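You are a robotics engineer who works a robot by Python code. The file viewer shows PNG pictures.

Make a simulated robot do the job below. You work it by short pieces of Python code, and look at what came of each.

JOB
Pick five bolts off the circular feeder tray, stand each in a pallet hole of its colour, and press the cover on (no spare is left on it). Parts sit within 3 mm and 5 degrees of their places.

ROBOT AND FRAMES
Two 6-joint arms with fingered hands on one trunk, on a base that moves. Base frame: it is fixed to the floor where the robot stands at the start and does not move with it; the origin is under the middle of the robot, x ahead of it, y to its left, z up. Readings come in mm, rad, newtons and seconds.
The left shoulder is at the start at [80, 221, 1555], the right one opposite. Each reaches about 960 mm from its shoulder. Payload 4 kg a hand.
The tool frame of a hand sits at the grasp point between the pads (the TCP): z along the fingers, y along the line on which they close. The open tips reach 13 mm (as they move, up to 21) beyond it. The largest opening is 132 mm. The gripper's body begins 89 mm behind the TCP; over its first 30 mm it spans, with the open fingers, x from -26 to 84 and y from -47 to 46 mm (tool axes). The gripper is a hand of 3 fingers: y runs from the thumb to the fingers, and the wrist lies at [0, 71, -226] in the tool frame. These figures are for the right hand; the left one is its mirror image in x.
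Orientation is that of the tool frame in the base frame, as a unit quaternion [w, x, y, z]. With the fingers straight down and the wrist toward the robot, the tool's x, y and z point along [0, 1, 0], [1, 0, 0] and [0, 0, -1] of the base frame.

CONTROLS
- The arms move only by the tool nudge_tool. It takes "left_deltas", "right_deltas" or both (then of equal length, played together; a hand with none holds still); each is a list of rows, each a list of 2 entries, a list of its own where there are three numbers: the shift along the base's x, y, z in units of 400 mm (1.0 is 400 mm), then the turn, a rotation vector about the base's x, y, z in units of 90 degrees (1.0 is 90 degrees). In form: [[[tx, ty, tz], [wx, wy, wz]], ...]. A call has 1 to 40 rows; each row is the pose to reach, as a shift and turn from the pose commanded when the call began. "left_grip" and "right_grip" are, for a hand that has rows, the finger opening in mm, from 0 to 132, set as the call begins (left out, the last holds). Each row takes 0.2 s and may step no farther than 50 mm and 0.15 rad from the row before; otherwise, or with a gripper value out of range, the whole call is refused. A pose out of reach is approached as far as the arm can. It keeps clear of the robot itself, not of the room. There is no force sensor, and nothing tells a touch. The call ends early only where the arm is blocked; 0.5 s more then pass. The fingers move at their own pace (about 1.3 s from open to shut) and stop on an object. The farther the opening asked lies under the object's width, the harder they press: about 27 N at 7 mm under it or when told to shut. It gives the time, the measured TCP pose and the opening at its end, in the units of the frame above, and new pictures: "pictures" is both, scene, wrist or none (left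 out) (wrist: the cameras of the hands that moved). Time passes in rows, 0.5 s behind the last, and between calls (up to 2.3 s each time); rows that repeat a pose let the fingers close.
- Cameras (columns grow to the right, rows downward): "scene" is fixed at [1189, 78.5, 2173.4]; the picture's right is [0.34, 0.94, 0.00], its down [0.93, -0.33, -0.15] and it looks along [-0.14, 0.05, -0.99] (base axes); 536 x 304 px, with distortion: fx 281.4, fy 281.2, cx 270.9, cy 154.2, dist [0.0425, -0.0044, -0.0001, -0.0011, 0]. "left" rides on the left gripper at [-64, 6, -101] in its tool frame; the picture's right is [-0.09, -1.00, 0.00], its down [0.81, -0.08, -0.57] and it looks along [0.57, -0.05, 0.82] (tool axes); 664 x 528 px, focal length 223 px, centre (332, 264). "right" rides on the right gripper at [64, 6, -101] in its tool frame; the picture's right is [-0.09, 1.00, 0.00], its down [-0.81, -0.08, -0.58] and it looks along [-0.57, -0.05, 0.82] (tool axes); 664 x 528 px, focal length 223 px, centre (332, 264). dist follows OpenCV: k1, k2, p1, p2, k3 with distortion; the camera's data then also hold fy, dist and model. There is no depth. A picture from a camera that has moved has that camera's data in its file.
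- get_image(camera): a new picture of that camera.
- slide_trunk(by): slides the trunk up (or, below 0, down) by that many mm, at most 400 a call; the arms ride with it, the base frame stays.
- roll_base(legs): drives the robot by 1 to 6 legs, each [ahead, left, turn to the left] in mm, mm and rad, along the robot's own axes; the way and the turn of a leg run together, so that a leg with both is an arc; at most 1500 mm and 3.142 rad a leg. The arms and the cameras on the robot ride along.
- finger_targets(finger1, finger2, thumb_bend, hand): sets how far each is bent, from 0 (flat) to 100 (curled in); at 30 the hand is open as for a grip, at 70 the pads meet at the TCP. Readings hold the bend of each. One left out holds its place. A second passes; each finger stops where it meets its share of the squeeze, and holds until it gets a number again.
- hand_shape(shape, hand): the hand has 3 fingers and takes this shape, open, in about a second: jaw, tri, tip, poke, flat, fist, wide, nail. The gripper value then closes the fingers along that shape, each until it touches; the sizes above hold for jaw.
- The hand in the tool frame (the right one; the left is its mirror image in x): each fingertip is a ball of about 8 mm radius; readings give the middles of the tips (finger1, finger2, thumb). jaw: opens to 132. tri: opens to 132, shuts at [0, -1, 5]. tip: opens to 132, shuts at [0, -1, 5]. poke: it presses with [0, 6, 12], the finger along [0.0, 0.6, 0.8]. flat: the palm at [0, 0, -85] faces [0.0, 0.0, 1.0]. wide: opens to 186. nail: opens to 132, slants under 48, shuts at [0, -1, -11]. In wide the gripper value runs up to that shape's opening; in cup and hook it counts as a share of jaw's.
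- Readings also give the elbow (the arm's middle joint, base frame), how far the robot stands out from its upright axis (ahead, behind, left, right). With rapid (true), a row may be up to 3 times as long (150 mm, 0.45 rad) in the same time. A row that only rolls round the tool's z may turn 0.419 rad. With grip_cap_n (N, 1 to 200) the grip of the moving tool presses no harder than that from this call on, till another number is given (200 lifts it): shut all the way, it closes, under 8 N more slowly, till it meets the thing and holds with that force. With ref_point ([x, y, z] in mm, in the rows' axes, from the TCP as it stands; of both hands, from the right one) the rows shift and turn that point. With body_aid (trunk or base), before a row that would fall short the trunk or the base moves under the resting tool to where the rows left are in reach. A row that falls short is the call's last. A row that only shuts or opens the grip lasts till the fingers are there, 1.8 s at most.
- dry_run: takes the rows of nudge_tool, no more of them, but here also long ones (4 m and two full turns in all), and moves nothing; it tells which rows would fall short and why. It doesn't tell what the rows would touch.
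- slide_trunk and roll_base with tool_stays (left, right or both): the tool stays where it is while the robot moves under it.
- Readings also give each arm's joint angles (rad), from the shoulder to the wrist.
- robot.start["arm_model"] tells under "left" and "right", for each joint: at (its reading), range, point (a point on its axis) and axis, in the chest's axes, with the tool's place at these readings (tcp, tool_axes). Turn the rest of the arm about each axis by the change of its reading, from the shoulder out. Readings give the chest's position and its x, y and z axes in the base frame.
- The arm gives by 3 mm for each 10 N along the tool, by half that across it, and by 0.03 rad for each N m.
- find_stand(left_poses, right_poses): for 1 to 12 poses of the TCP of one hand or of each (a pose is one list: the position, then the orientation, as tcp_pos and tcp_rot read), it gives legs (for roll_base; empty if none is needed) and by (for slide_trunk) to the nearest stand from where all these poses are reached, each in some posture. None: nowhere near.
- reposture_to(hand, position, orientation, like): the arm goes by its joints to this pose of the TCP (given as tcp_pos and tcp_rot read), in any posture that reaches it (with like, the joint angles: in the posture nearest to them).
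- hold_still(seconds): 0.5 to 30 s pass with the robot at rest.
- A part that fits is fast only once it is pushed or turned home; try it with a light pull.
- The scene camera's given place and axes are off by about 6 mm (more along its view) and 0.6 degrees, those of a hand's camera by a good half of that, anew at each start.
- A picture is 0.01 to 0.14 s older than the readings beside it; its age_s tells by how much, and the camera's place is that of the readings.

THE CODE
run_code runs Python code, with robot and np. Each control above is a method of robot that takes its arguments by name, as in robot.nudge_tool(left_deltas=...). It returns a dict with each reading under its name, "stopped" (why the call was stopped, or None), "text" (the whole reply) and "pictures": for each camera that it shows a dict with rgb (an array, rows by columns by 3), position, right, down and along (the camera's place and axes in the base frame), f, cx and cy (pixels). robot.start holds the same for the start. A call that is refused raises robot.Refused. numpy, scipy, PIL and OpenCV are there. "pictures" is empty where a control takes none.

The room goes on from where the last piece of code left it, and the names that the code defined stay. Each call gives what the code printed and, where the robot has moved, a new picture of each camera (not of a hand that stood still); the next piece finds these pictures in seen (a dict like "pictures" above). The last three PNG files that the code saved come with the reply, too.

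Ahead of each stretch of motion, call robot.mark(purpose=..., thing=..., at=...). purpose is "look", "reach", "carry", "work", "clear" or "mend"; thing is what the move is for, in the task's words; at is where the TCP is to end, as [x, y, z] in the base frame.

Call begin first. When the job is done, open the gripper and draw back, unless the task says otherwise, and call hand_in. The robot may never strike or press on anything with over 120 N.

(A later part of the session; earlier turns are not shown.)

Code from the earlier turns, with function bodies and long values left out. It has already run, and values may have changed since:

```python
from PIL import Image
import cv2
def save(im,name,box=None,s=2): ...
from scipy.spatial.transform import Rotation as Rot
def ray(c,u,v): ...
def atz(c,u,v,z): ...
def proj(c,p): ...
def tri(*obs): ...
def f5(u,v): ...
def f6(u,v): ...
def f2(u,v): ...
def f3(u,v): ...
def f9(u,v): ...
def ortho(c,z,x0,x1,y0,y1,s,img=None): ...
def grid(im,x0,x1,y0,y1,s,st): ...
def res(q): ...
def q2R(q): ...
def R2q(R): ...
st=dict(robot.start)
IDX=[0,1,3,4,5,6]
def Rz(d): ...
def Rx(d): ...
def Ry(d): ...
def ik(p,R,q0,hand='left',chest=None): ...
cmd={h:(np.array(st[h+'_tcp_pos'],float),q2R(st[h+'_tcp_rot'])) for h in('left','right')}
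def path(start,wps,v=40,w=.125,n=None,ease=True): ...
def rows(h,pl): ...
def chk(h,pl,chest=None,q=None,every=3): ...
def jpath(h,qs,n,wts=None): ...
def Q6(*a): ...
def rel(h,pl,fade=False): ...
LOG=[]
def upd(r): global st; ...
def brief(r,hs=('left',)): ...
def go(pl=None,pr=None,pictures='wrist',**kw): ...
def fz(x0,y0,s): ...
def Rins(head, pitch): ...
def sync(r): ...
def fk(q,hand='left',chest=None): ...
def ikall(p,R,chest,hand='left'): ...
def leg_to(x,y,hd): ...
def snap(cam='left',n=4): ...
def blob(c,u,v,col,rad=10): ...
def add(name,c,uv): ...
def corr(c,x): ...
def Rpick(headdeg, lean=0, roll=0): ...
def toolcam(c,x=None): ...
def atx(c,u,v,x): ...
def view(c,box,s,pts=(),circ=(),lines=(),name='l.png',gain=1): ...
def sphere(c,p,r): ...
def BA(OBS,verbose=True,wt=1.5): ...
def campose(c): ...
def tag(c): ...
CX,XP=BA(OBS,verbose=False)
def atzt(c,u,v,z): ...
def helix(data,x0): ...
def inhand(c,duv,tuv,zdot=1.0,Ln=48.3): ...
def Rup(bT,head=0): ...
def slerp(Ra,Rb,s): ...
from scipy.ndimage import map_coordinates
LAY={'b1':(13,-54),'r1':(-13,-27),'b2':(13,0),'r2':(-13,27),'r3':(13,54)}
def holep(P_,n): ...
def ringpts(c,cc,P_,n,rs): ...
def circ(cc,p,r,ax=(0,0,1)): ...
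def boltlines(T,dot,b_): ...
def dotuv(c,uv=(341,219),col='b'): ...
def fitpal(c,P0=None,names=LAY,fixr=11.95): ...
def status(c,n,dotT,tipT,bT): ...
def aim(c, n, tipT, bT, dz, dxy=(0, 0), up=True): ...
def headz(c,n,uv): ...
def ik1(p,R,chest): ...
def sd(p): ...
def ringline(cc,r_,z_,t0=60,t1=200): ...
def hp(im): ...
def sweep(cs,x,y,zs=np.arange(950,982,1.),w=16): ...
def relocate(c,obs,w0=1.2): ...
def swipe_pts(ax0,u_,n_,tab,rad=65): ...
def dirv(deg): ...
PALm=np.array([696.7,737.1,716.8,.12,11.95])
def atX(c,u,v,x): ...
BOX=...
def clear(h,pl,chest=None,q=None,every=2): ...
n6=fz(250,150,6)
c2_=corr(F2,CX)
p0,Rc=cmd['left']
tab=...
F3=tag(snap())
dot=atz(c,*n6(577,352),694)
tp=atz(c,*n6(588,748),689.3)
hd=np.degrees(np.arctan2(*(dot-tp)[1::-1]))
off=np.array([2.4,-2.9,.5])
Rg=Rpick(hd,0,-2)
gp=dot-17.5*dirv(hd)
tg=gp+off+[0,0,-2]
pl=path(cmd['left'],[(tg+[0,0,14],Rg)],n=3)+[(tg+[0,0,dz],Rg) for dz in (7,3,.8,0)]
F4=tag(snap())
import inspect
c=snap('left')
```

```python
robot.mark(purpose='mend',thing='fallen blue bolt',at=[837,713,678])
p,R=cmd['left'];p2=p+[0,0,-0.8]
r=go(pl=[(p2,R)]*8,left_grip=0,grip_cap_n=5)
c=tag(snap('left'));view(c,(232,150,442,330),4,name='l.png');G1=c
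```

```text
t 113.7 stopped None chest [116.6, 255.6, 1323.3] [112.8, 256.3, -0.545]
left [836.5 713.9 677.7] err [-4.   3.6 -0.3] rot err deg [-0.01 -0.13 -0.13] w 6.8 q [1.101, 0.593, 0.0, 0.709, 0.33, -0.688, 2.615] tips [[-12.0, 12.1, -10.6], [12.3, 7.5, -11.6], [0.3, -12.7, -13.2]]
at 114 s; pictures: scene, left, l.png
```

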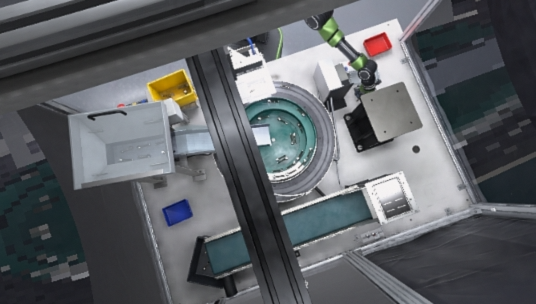

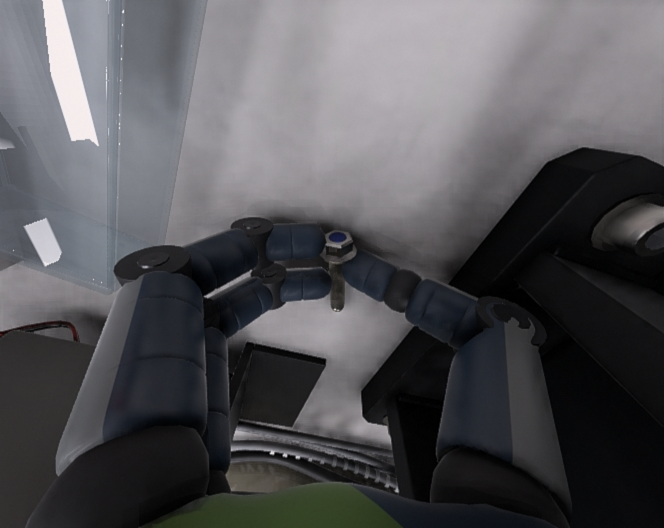

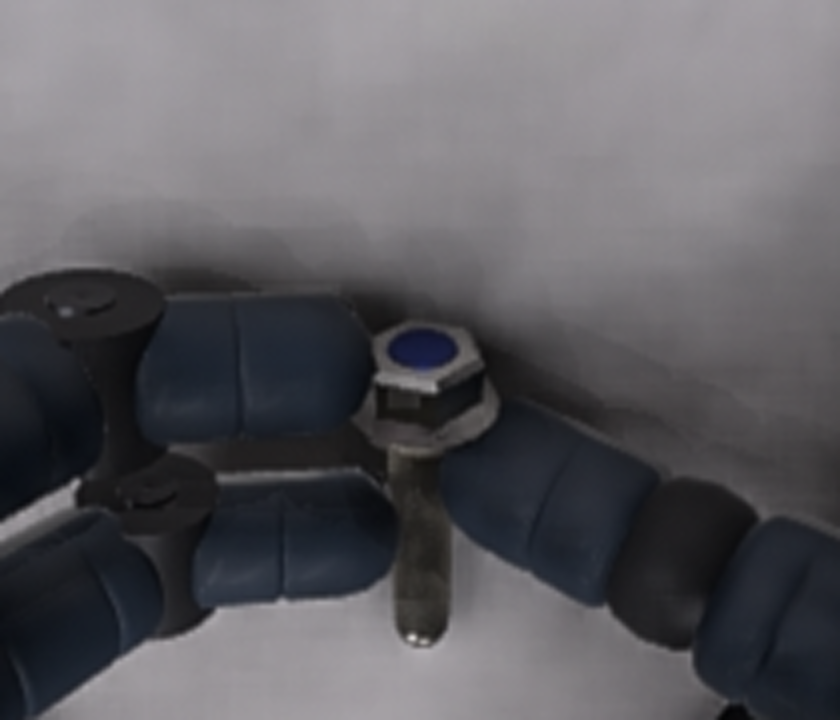

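```python
p,R=cmd['left']
robot.mark(purpose='carry',thing='blue bolt',at=[837,713,735])
pl=[(p+[0,0,z],R) for z in (4,10,18,26,34,42,50,56)]
r=go(pl=pl)
c=tag(snap('left'));view(c,(232,150,442,330),4,name='l.png');G2=c
print(dotuv(G1,(338,237)),dotuv(G2,(338,237)))
```

```text
t 115.8 stopped None chest [116.6, 255.6, 1323.3] [112.8, 256.3, -0.545]
left [836.3 713.1 732.8] err [-4.2  2.8 -1.2] rot err deg [ 0.01 -0.29  0.03] w 6.3 q [1.101, 0.525, 0.0, 0.99, 0.267, -0.892, 2.704] tips [[-12.0, 12.1, -10.6], [12.3, 7.5, -11.6], [0.2, -12.6, -11.3]]
(np.float64(337.1954076454669), np.float64(237.07827300405958)) (np.float64(337.81213741701316), np.float64(237.2413503598685))
at 116 s; pictures: scene, left, l.png
```

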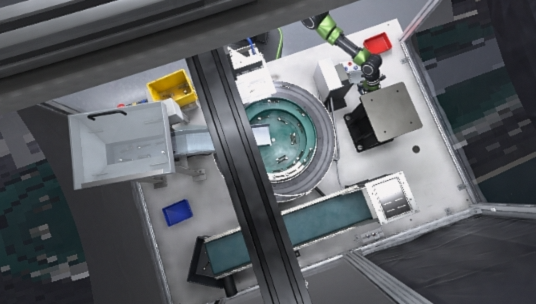

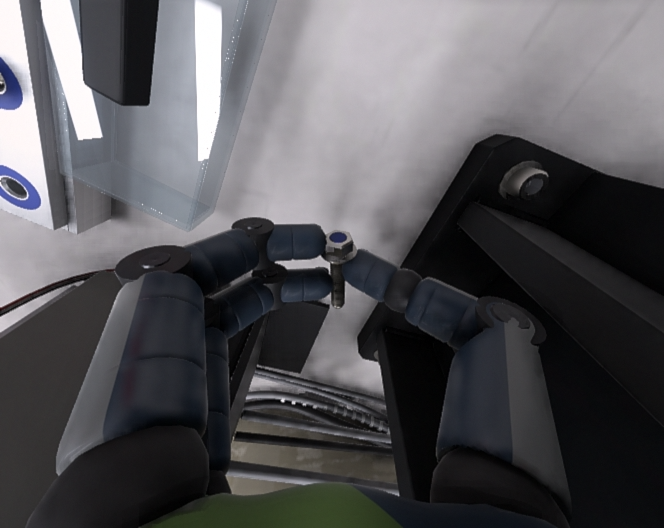

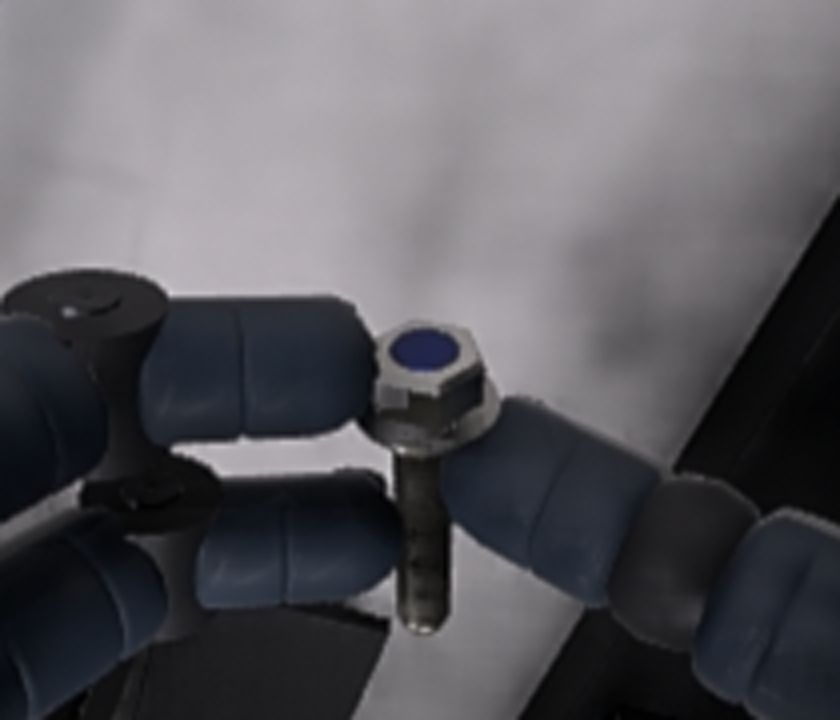

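```python
c=tag(snap('left',8));G3=c
ims=[view(x,(302,215,372,325),8,name=None,gain=1.3) for x in (G1,G2,G3)]
Image.fromarray(np.hstack(ims)).save('l.png')
print(dotuv(G3,(338,237)))
for z in (-15,-13,-11,-9): print(z,inhand(G3,dotuv(G3,(338,237)),(337.4,305.5),z))
```

```text
(np.float64(337.84426354230067), np.float64(237.23660986001218))
-15 (array([-16.32,  -0.86, -15.  ]), array([31.26, -6.13, -8.52]), array([ 0.98, -0.11,  0.13]))
-13 (array([-15.24,  -1.02, -13.  ]), array([32.44, -6.28, -7.36]), array([ 0.99, -0.11,  0.12]))
-11 (array([-14.17,  -1.18, -11.  ]), array([33.6 , -6.43, -6.22]), array([ 0.99, -0.11,  0.1 ]))
-9 (array([-13.1 ,  -1.35,  -9.  ]), array([34.75, -6.58, -5.09]), array([ 0.99, -0.11,  0.08]))
at 116 s; pictures: l.png
```

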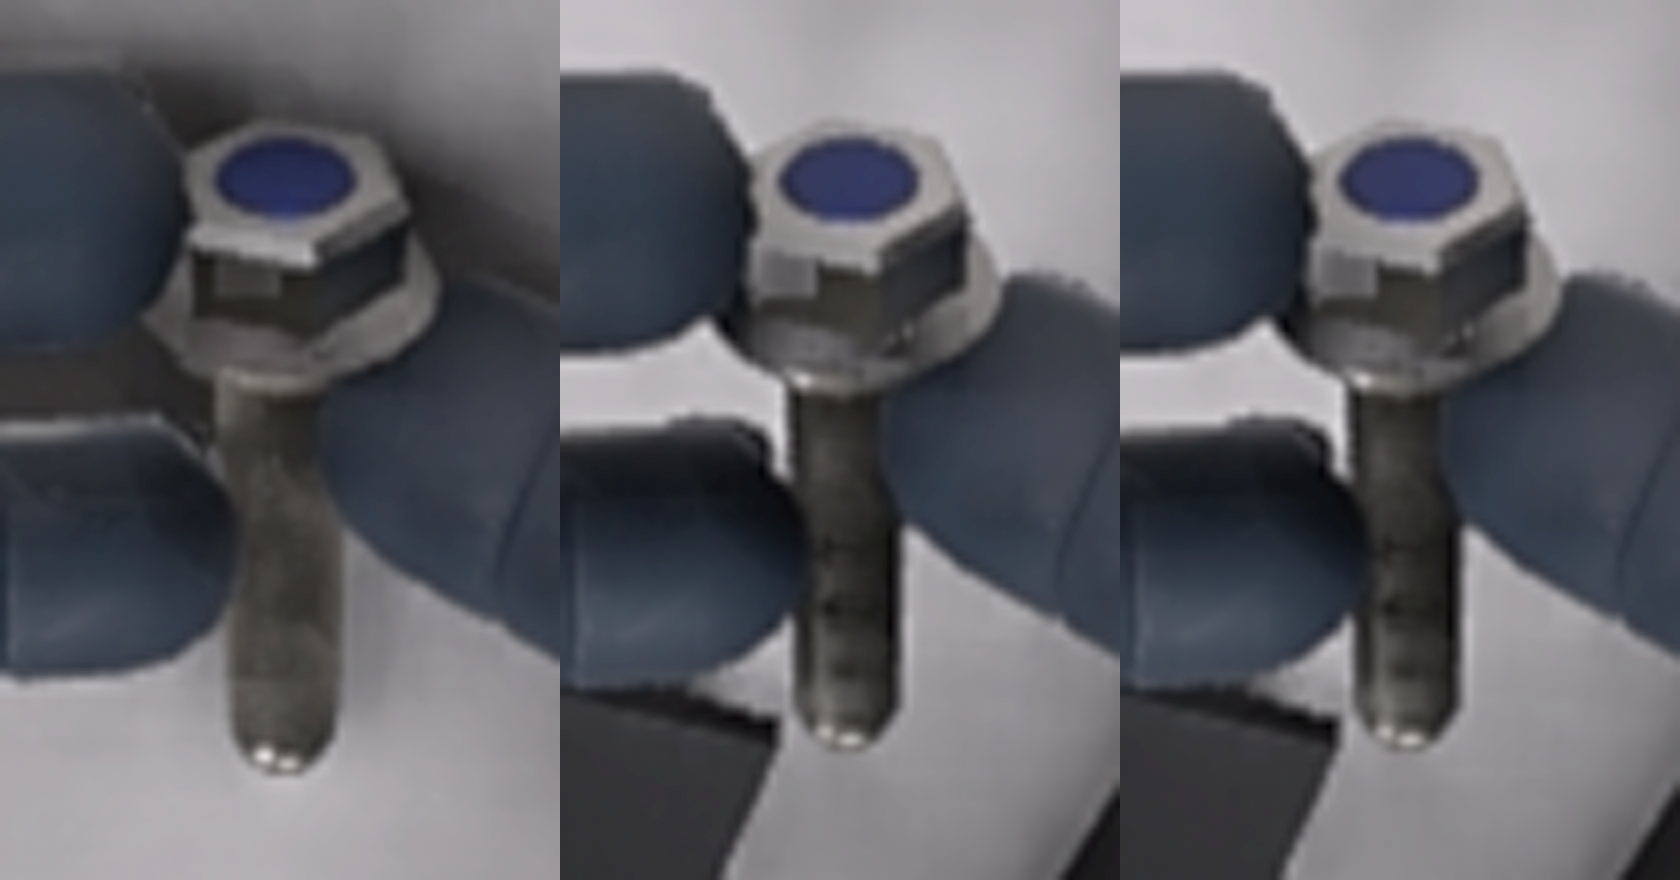

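```python
dotT,tipT,bT=inhand(G3,dotuv(G3,(338,237)),(337.4,305.5),-13)
T=toolcam(G3);view(G3,(302,215,372,325),8,lines=boltlines(T,dotT,bT),gain=1.3)
print(dotT,tipT,bT)
h=holep(PALm,'b1')
for hd_ in (-6,-9,-12,-15):
    R=Rup(bT,hd_);p=h+[0,0,3]-R@tipT
    for dz in (0,-12):
        qs=ikall(p+[0,0,dz],R,[116.6,255.6,1323.3,np.degrees(-.545)])
        print(hd_,dz,p.round(),[q[IDX].round(2) for q in qs])
print(st['left_joint angles'])
```

```text
[-15.24  -1.02 -13.  ] [32.44 -6.28 -7.36] [ 0.99 -0.11  0.12]
-6 0 [721. 685. 752.] [array([ 1.6 ,  0.28,  0.82,  1.3 , -1.75, -0.52])]
-6 -12 [721. 685. 752.] [array([ 1.6 ,  0.32,  0.72,  1.29, -1.73, -0.58])]
-9 0 [721. 684. 752.] [array([ 1.6 ,  0.33,  0.74,  1.26, -1.78, -0.56])]
-9 -12 [721. 684. 752.] [array([ 1.6 ,  0.37,  0.63,  1.25, -1.76, -0.63])]
-12 0 [721. 684. 752.] [array([ 1.6 ,  0.39,  0.66,  1.23, -1.82, -0.61])]
-12 -12 [721. 684. 752.] [array([ 1.6 ,  0.44,  0.52,  1.21, -1.79, -0.69])]
-15 0 [721. 683. 752.] [array([ 1.6 ,  0.45,  0.55,  1.19, -1.84, -0.67])]
-15 -12 [721. 683. 752.] [array([ 1.6 ,  0.55,  0.32,  1.16, -1.79, -0.79])]
[1.101, 0.525, 0.0, 0.99, 0.267, -0.892, 2.704]
at 116 s; pictures: l.png
```

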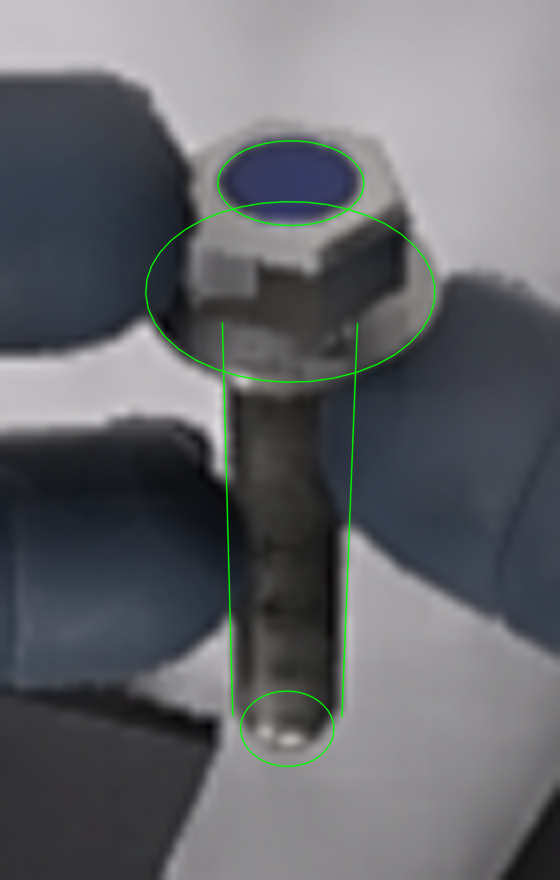

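```python
dotT,tipT,bT=inhand(G3,dotuv(G3,(338,237)),(337.4,303.6),-13);print(dotT,tipT,bT)
Rt=Rup(bT,-9);bias=np.array([-3.,2.5,0])
pt=h+[0,10,24]-Rt@tipT-bias
p0,Ra=cmd['left']
print(pt,np.degrees(Rot.from_matrix(Rt@Ra.T).magnitude()))
wps=[([815,716,768],slerp(Ra,Rt,.15)),([770,718,800],slerp(Ra,Rt,.5)),([735,706,800],slerp(Ra,Rt,.85)),(pt,Rt)]
pl=path(cmd['left'],wps,v=30,w=.115);print(len(pl))
q=clear('left',pl,every=1)
```

```text
[-15.24  -1.02 -13.  ] [32.26 -6.29 -6.01] [ 0.98 -0.11  0.14]
[723.78 691.71 772.34] 134.85743080192506
23
0 [837. 711. 739.] [ 1.09  0.52  1.01  0.27 -0.89  2.67] 0.0 arm 24 12 39 hand 2 12
1 [830. 713. 749.] [ 1.1   0.46  1.13  0.31 -0.9   2.58] 0.0 arm 30 11 38 hand 11 12
2 [822. 715. 760.] [ 1.12  0.39  1.25  0.36 -0.91  2.46] 0.0 arm 24 11 39 hand 23 12
3 [815. 716. 768.] [ 1.13  0.33  1.34  0.43 -0.91  2.33] 0.0 arm 20 11 39 hand 36 12
4 [808. 716. 775.] [ 1.15  0.28  1.41  0.51 -0.91  2.19] 0.0 arm 18 11 39 hand 41 11
5 [801. 717. 781.] [ 1.17  0.23  1.47  0.6  -0.9   2.03] 0.0 arm 21 11 39 hand 28 11
6 [795. 717. 786.] [ 1.2   0.19  1.52  0.7  -0.91  1.87] 0.0 arm 27 11 39 hand 23 11
7 [789. 718. 791.] [ 1.22  0.15  1.55  0.8  -0.92  1.7 ] 0.0 arm 27 10 39 hand 23 11
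8 [783. 718. 795.] [ 1.26  0.12  1.57  0.9  -0.95  1.53] 0.0 arm 24 10 39 hand 25 10
9 [778. 718. 798.] [ 1.29  0.09  1.58  1.   -0.99  1.36] 0.0 arm 21 10 39 hand 21 10
10 [772. 718. 800.] [ 1.32  0.07  1.57  1.1  -1.03  1.18] 0.0 arm 17 10 39 hand 19 10
11 [767. 718. 800.] [ 1.36  0.06  1.55  1.18 -1.09  1.02] 0.0 arm 12 10 39 hand 18 10
12 [762. 717. 800.] [ 1.4   0.06  1.53  1.25 -1.16  0.86] 0.0 arm 11 10 39 hand 11 10
13 [757. 716. 800.] [ 1.43  0.06  1.49  1.3  -1.24  0.71] 0.0 arm 14 10 39 hand 10 10
14 [752. 715. 800.] [ 1.47  0.06  1.45  1.34 -1.32  0.57] 0.0 arm 21 10 39 hand 10 10
15 [747. 713. 800.] [ 1.5   0.08  1.41  1.37 -1.41  0.44] 0.0 arm 29 10 39 hand 9 10
16 [743. 711. 800.] [ 1.53  0.1   1.36  1.39 -1.49  0.31] 0.0 arm 39 10 39 hand 7 10
17 [738. 708. 800.] [ 1.55  0.12  1.3   1.39 -1.57  0.18] 0.0 arm 49 10 39 hand 7 10
18 [734. 706. 800.] [ 1.57  0.15  1.24  1.38 -1.65  0.05] 0.0 arm 58 10 39 hand 7 10
19 [731. 702. 795.] [ 1.58  0.19  1.15  1.36 -1.72 -0.09] 0.0 arm 66 10 39 hand 8 10
20 [727. 697. 785.] [ 1.6   0.24  1.03  1.32 -1.77 -0.26] 0.0 arm 69 7 29 hand 6 10
21 [725. 694. 776.] [ 1.6   0.28  0.94  1.28 -1.8  -0.38] 0.0 arm 55 7 29 hand 7 10
22 [724. 692. 772.] [ 1.6   0.3   0.89  1.26 -1.81 -0.44] 0.0 arm 49 7 29 hand 9 10
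at 116 s; pictures: none, as the robot has not moved
```

```python
Rt=Rup(bT,-11)
pt=h+[0,12,24]-Rt@tipT-bias
wps=[([812,722,768],slerp(Ra,Rt,.13)),([768,738,800],slerp(Ra,Rt,.5)),([735,724,798],slerp(Ra,Rt,.85)),(pt,Rt)]
pl=path(cmd['left'],wps,v=30,w=.11);print(len(pl))
q=clear('left',pl,every=3)
robot.mark(purpose='carry',thing='blue bolt',at=(pt+bias).round().tolist())
r=go(pl=pl)
c=tag(snap('left',6));G4=c;view(c,(182,130,502,400),3,name='l.png')
```

```text
24
0 [836. 712. 740.] [ 1.09  0.52  1.01  0.27 -0.89  2.67] 0.0 arm 24 12 39 hand 2 12
3 [810. 723. 770.] [ 1.15  0.33  1.34  0.44 -0.93  2.32] 0.0 arm 29 11 39 hand 36 12
6 [792. 731. 787.] [ 1.22  0.21  1.49  0.71 -0.93  1.87] 0.0 arm 39 11 39 hand 38 11
9 [777. 737. 798.] [ 1.32  0.13  1.54  1.   -1.01  1.38] 0.0 arm 37 10 39 hand 42 10
12 [763. 738. 800.] [ 1.42  0.1   1.48  1.24 -1.18  0.91] 0.0 arm 31 10 39 hand 32 10
15 [750. 734. 800.] [ 1.51  0.13  1.36  1.36 -1.41  0.5 ] 0.0 arm 43 10 39 hand 30 10
18 [738. 726. 798.] [ 1.58  0.19  1.19  1.38 -1.64  0.12] 0.0 arm 68 10 39 hand 27 10
21 [727. 705. 783.] [ 1.61  0.29  0.95  1.3  -1.81 -0.3 ] 0.0 arm 61 7 31 hand 16 10
23 [724. 693. 772.] [ 1.6   0.33  0.83  1.24 -1.84 -0.47] 0.0 arm 45 7 31 hand 13 10
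t 121.3 stopped None chest [115.3, 254.7, 1324.1] [112.8, 256.3, -0.545]
left [720.  695.7 772.9] err [-3.8  2.4  0.6] rot err deg [-0.26 -0.04 -0.23] w 5.7 q [1.621, 0.333, 0.0, 0.834, 1.237, -1.861, -0.476] tips [[-12.0, 12.1, -10.6], [12.1, 7.1, -12.0], [-0.3, -11.5, -12.4]]
at 121 s; pictures: scene, left, l.png
```

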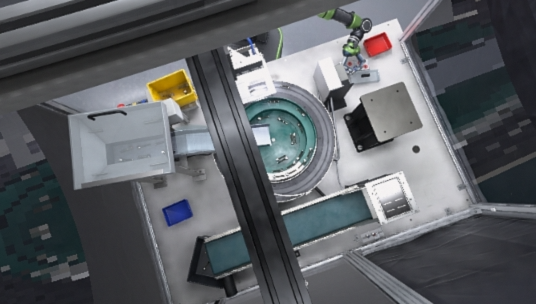

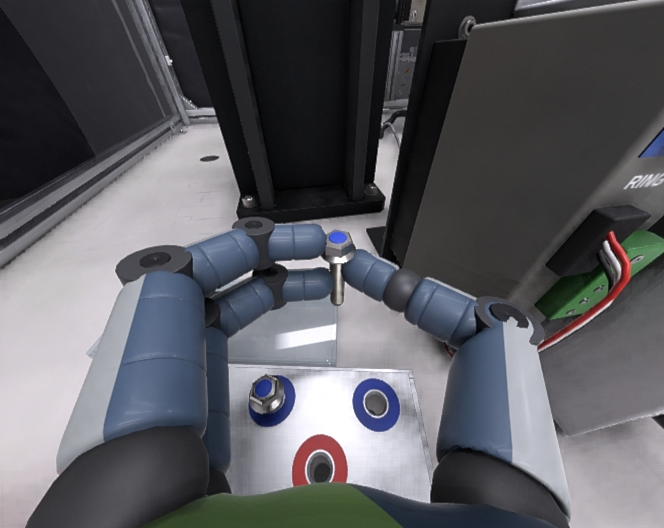

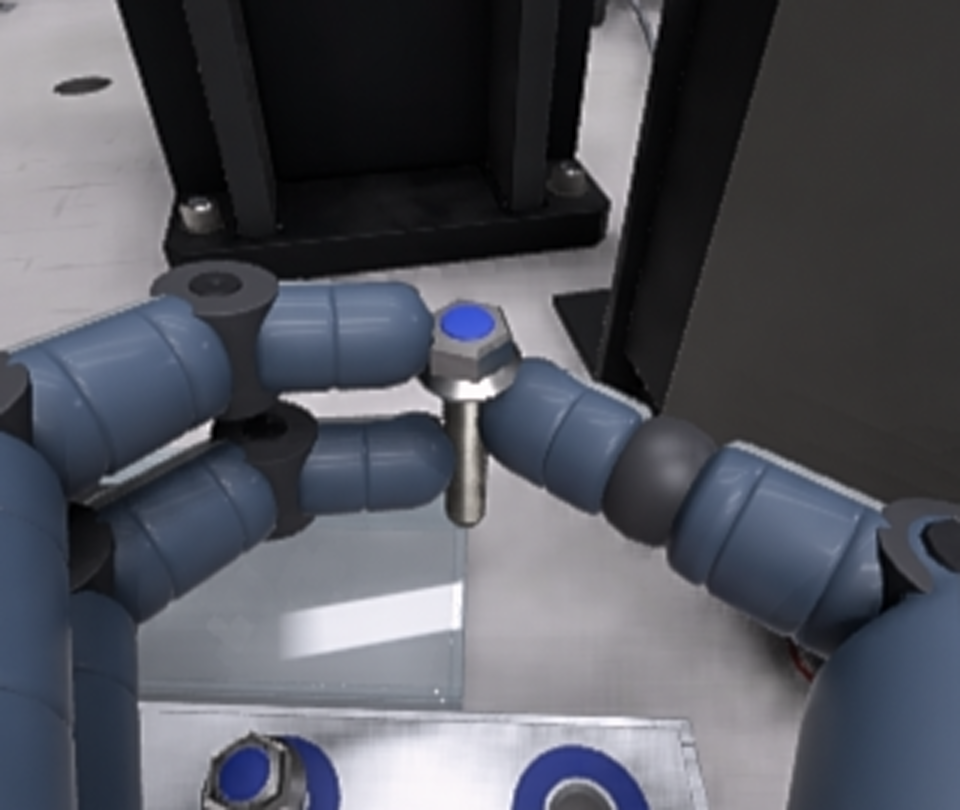

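```python
cc=corr(G4,CX)
for n,uv in (('b1',(376,404)),('b2',(272,400)),('r1',(320,462))): print(n,atz(cc,*uv,716.8),holep(PALm,n))
print('cover corner',atz(cc,335,365,714),atz(cc,335,310,714))
c2=corr(G2,CX)
print('G2 holes',atz(c2,14,187,719.4),atz(c2,2,85,719.4),'cover',atz(c2,190,231,685),atz(c2,185,210,714),'handle',atz(c2,120,103,730))
S=snap('scene',8)
box=(300,20,420,140)
a_=view(robot.start['pictures']['scene'],box,7,name=None);b_=view(S,box,7,name=None)
Image.fromarray(np.hstack([a_,b_])).save('s.png')
Image.fromarray(cv2.resize(G4['rgb'],None,fx=2,fy=2,interpolation=cv2.INTER_CUBIC)).save('l.png')
```

```text
b1 [660.68 683.63 716.8 ] [709.81 683.13 716.8 ]
b2 [672.77 736.72 716.8 ] [709.7  737.13 716.8 ]
r1 [643.79 715.53 716.8 ] [683.76 710.07 716.8 ]
cover corner [685.33 700.38 714.  ] [723.66 692.7  714.  ]
G2 holes [668.03 685.24 719.4 ] [683.96 734.59 719.4 ] cover [737.48 663.87 685.  ] [751.39 698.19 714.  ] handle [738.67 746.05 730.  ]
at 121 s; pictures: s.png, l.png
```

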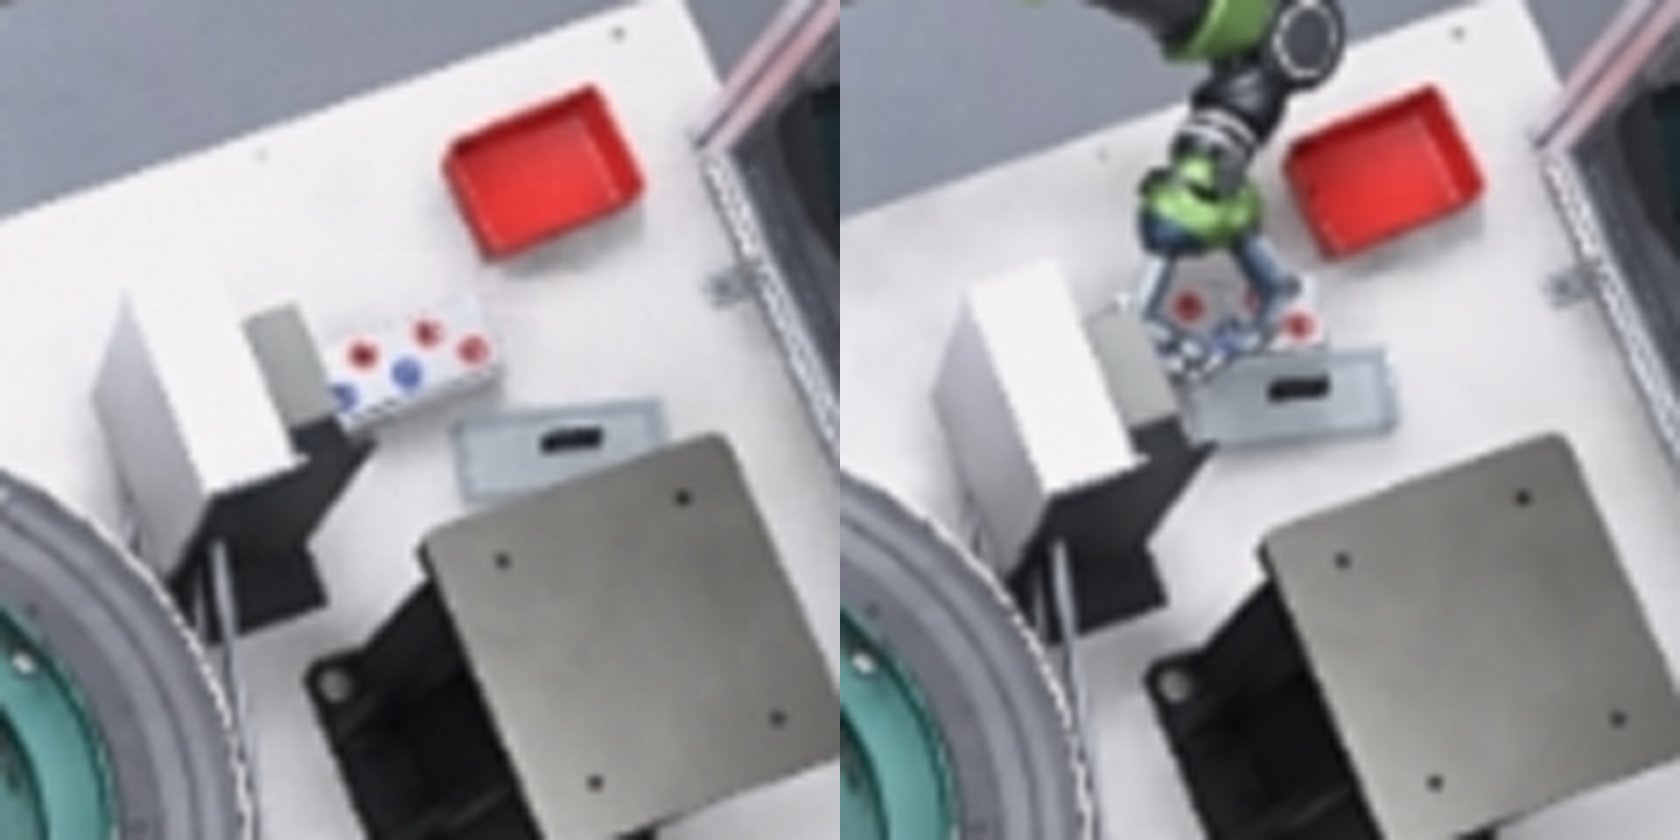

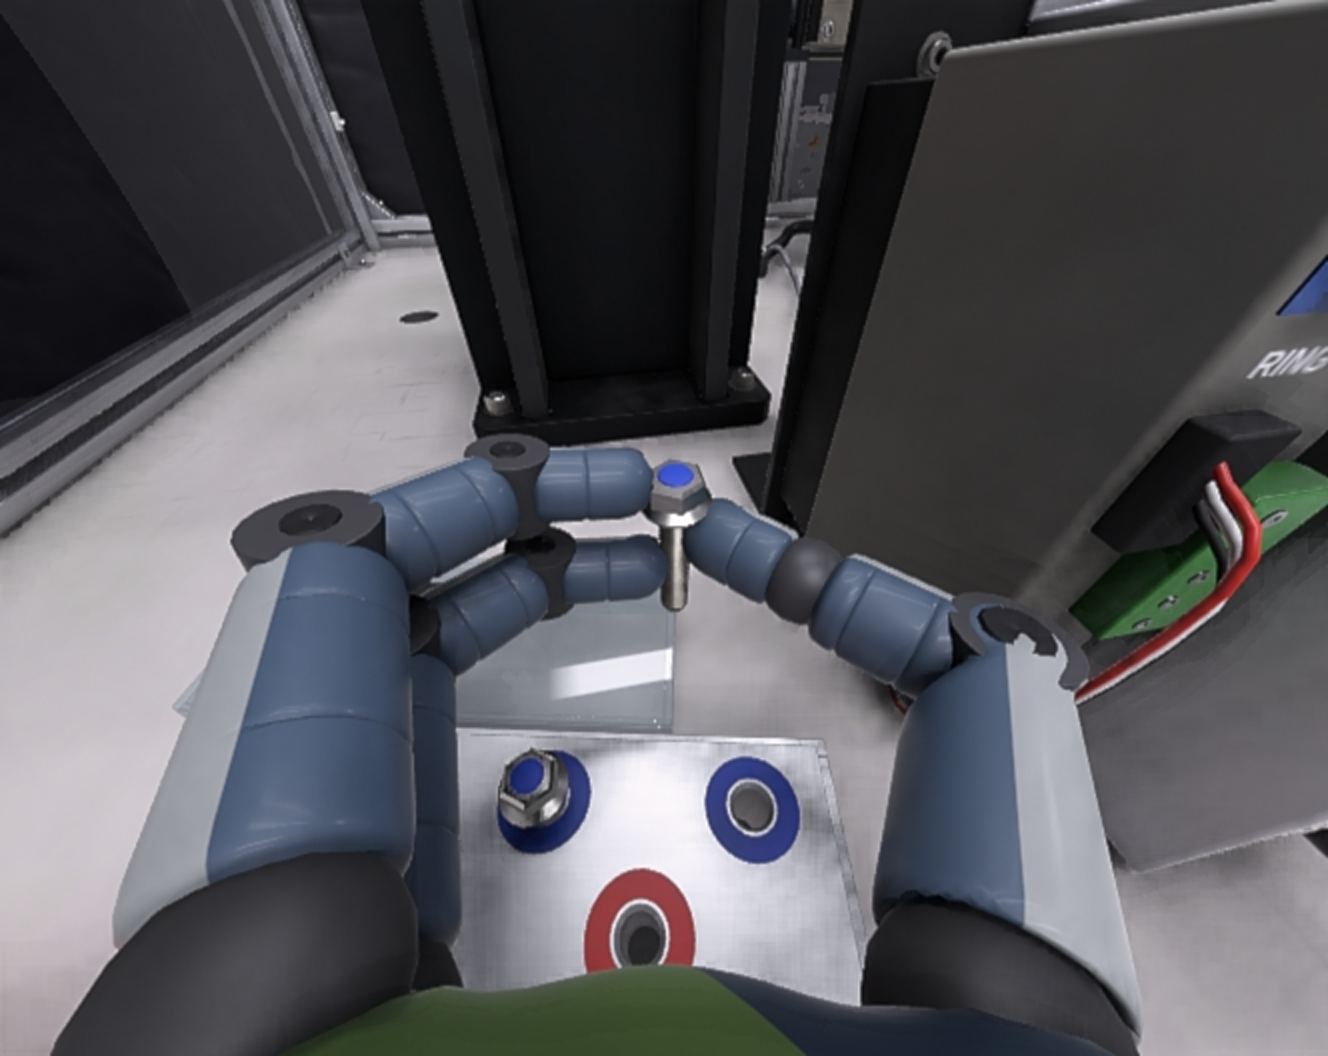

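```python
L=[r for r in LOG if r.get('pictures') and 'left' in r['pictures']][-12:]
ims=[]
for r in L:
    im=np.ascontiguousarray(cv2.resize(r['pictures']['left']['rgb'],None,fx=.6,fy=.6));cv2.putText(im,'%s %s w%s'%(r['time_s'],np.round(r['left_tcp_pos']),r['left_grip_width']),(5,20),0,.5,(255,255,0),1);ims.append(im)
Image.fromarray(np.vstack([np.hstack(ims[i:i+4]) for i in (0,4,8)])).save('s.png')
P0=np.array([660.1,739.6,716.8,-13,11.95])
PAL2=fitpal(G4,P0,{k:LAY[k] for k in('b1','r1','b2')})
```

```text
pallet [659.44 731.62 720.73 -12.51  11.93 -61.09   3.56] n {'b1': 33, 'r1': 37, 'b2': 7} rms 0.13
at 121 s; pictures: s.png
```

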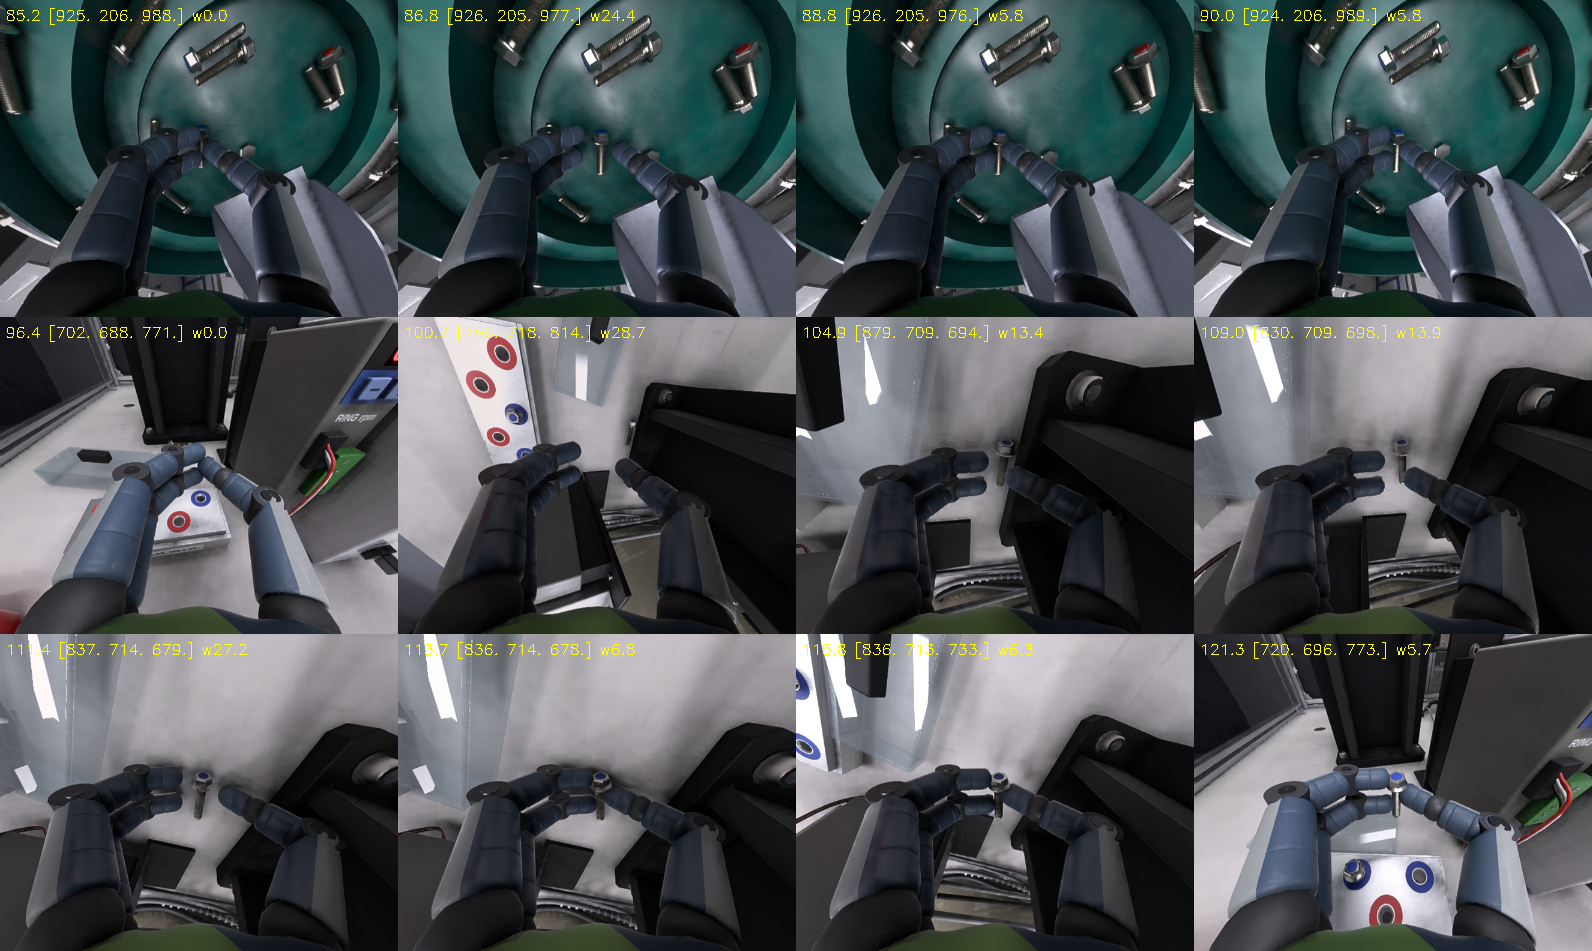

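```python
def ov(c,cc,P_,box=(230,350,450,500),s=6):
    ls=[]
    for n in LAY:
        ls+= [circ(cc,holep(P_,n),11.95),circ(cc,holep(P_,n),5.2)]
    return view(c,box,s,lines=ls,name=None)
i1=ov(G4,G4['cc'],PAL2)
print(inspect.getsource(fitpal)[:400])
Image.fromarray(np.vstack([i1,view(G4,(230,350,450,500),6,name=None)])).save('l.png')
```

```text
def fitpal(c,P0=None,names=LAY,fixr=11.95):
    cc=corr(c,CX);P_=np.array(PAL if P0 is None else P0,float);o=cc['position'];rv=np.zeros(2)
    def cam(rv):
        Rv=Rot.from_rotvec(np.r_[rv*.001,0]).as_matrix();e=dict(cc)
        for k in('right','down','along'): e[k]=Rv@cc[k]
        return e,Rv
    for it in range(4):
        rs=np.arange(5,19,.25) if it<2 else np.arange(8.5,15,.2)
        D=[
at 121 s; pictures: l.png
```

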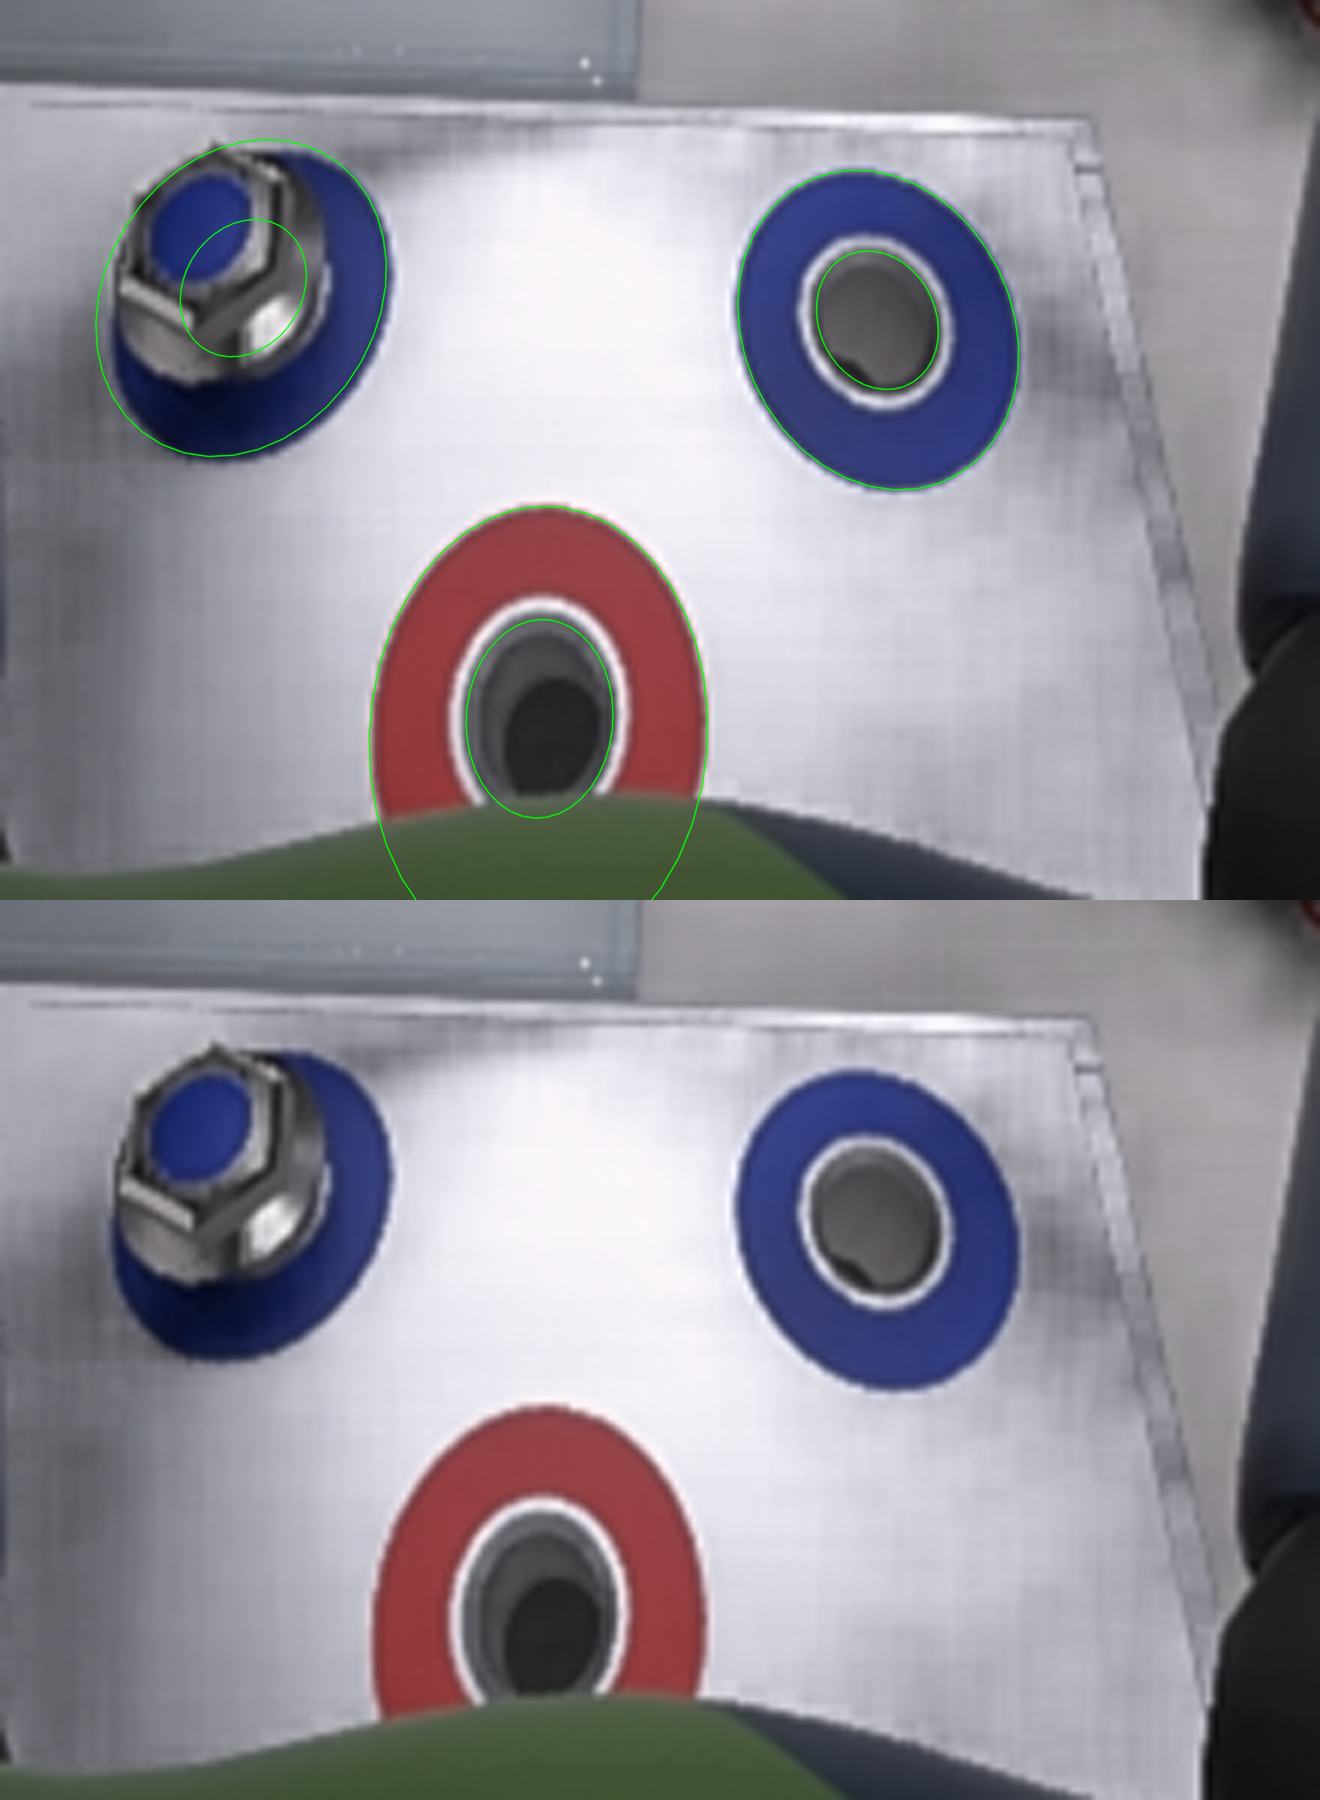

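```python
FILLED={'b2'}
def ringpts(c,cc,P_,n,rs):
    im=c['rgb'].astype(float);k=(im[...,0]-im[...,1]) if n[0]=='r' else (im[...,2]-im[...,1]);lum=im[...,1]
    h=holep(P_,n);out=[]
    if n in FILLED:
        hull=cv2.convexHull(np.vstack([circ(cc,h+[0,0,17.5],9),circ(cc,h+[0,0,9.5],10)]).astype(np.float32))
    for t in np.linspace(0,2*np.pi,72,endpoint=False):
        uv=proj(cc,h+rs[:,None]*[np.cos(t),np.sin(t),0])
        if uv.min()<1 or uv[:,0].max()>662 or uv[:,1].max()>526: continue
        v=map_coordinates(k,[uv[:,1],uv[:,0]],order=1);l=map_coordinates(lum,[uv[:,1],uv[:,0]],order=1)
        if v.max()<35 or v[-1]>22 or l[-1]<95: continue
        i=np.where(v>.8*v.max())[0][-1];lo,hi=l[max(i-3,0):i+1].min(),np.median(l[-4:]);th=(lo+hi)/2
        if hi-lo<45: continue
        j=i+np.argmax(l[i:]>th)
        if j<=0 or j>=len(rs)-3 or l[j]<=th or l[j-1]>th: continue
        f=(th-l[j-1])/(l[j]-l[j-1]);p=uv[j-1]+f*(uv[j]-uv[j-1])
        if n in FILLED and cv2.pointPolygonTest(hull,(float(p[0]),float(p[1])),False)>=0: continue
        out.append(p)
    return out
PAL2=fitpal(G4,P0,{k:LAY[k] for k in('b1','r1','b2')})
Image.fromarray(ov(G4,G4['cc'],PAL2)).save('l.png')
view(G4,(302,215,372,325),8,name='s.png',lines=boltlines(toolcam(G4),*inhand(G4,dotuv(G4,(338,237)),(337.2,300.6),-13)[::2]))
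print(inhand(G4,dotuv(G4,(338,237)),(337.2,300.6),-13))
```

```text
pallet [660.48 739.43 717.94 -12.84  12.01  -0.42  -0.62] n {'b1': 72, 'r1': 44, 'b2': 37} rms 0.04
(array([-15.29,  -0.82, -13.  ]), array([31.85, -6.16, -3.95]), array([ 0.98, -0.11,  0.19]))
at 121 s; pictures: l.png, s.png
```

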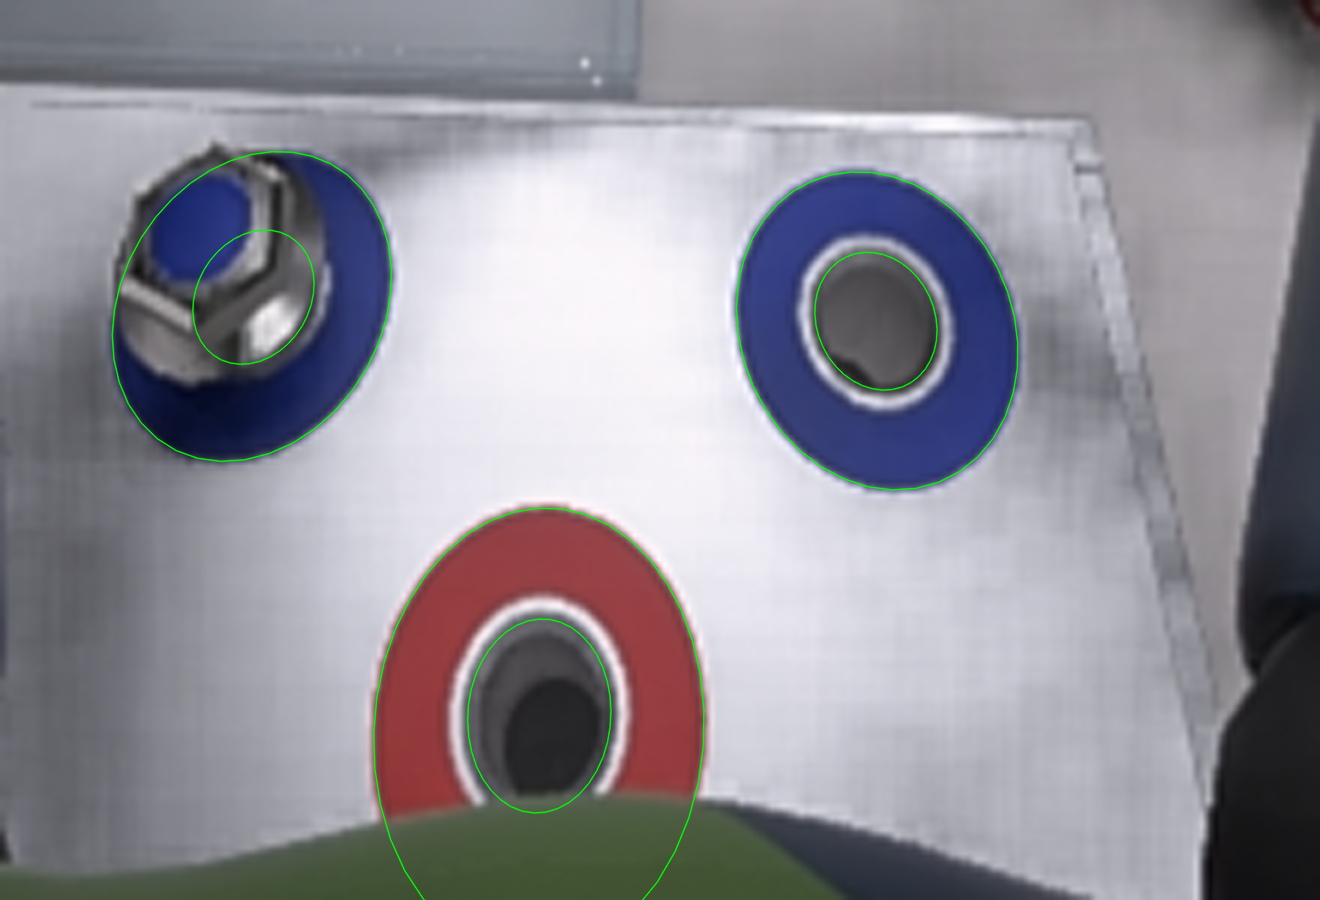

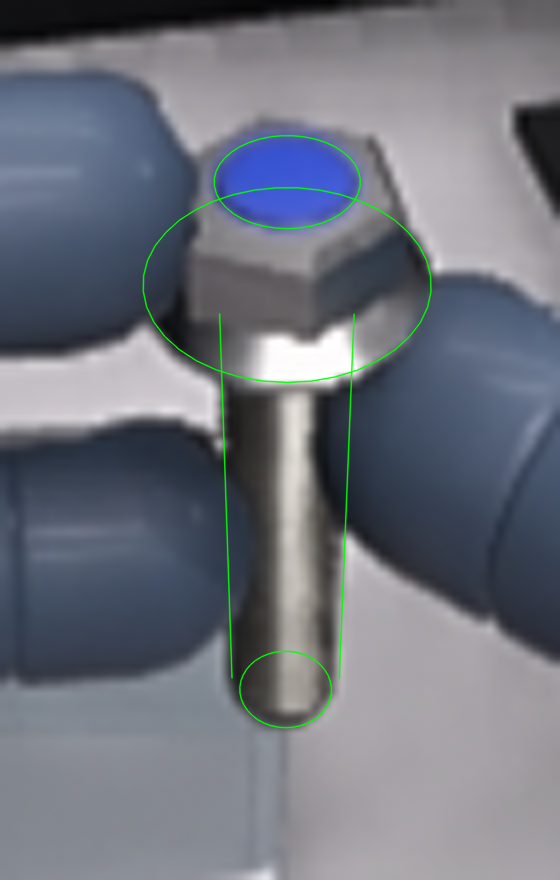

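```python
dotT,tipT,bT=inhand(G4,dotuv(G4,(338,237)),(337.2,300.6),-13)
status(G4,'b1',dotT,tipT,bT)
p,R=aim(G4,'b1',tipT,bT,3.5);print(p)
p0,Ra=cmd['left']
pl=path(cmd['left'],[(p+[8,2,10],slerp(Ra,R,.85)),(p,R)],v=14,w=.03,n=7)
q=clear('left',pl,every=2)
if ik(p+[0,0,-14],R,q)[1]<.5:
    robot.mark(purpose='carry',thing='blue bolt',at=(p+bias).round().tolist())
    r=go(pl=pl)
    c=tag(snap('left',6));G5=c;view(c,(262,200,412,360),6,name='l.png')
```

```text
tip-hole [49.63 10.05 24.38] axis [ 0.04 -0.02 -1.  ] tilt deg 2.5
[675.49 682.79 751.07]
0 [719. 692. 772.] [ 1.61  0.33  0.84  1.24 -1.84 -0.47] 0.0 arm 47 7 31 hand 17 10
2 [699. 688. 768.] [ 1.64  0.28  0.91  1.21 -1.87 -0.45] 0.0 arm 53 7 32 hand 35 10
4 [682. 684. 760.] [ 1.67  0.25  0.94  1.18 -1.89 -0.46] 0.0 arm 55 4 39 hand 45 8
6 [675. 683. 751.] [ 1.68  0.25  0.92  1.16 -1.89 -0.49] 0.0 arm 46 4 39 hand 43 8
t 123.3 stopped None chest [115.1, 254.6, 1324.1] [112.8, 256.3, -0.545]
left [670.5 685.1 751.7] err [-5.   2.3  0.6] rot err deg [-0.09 -0.16 -0.16] w 5.9 q [1.703, 0.243, 0.0, 0.929, 1.161, -1.915, -0.494] tips [[-12.1, 11.0, -10.8], [12.6, 7.4, -11.0], [-0.3, -11.5, -12.4]]
at 123 s; pictures: scene, left, l.png
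```

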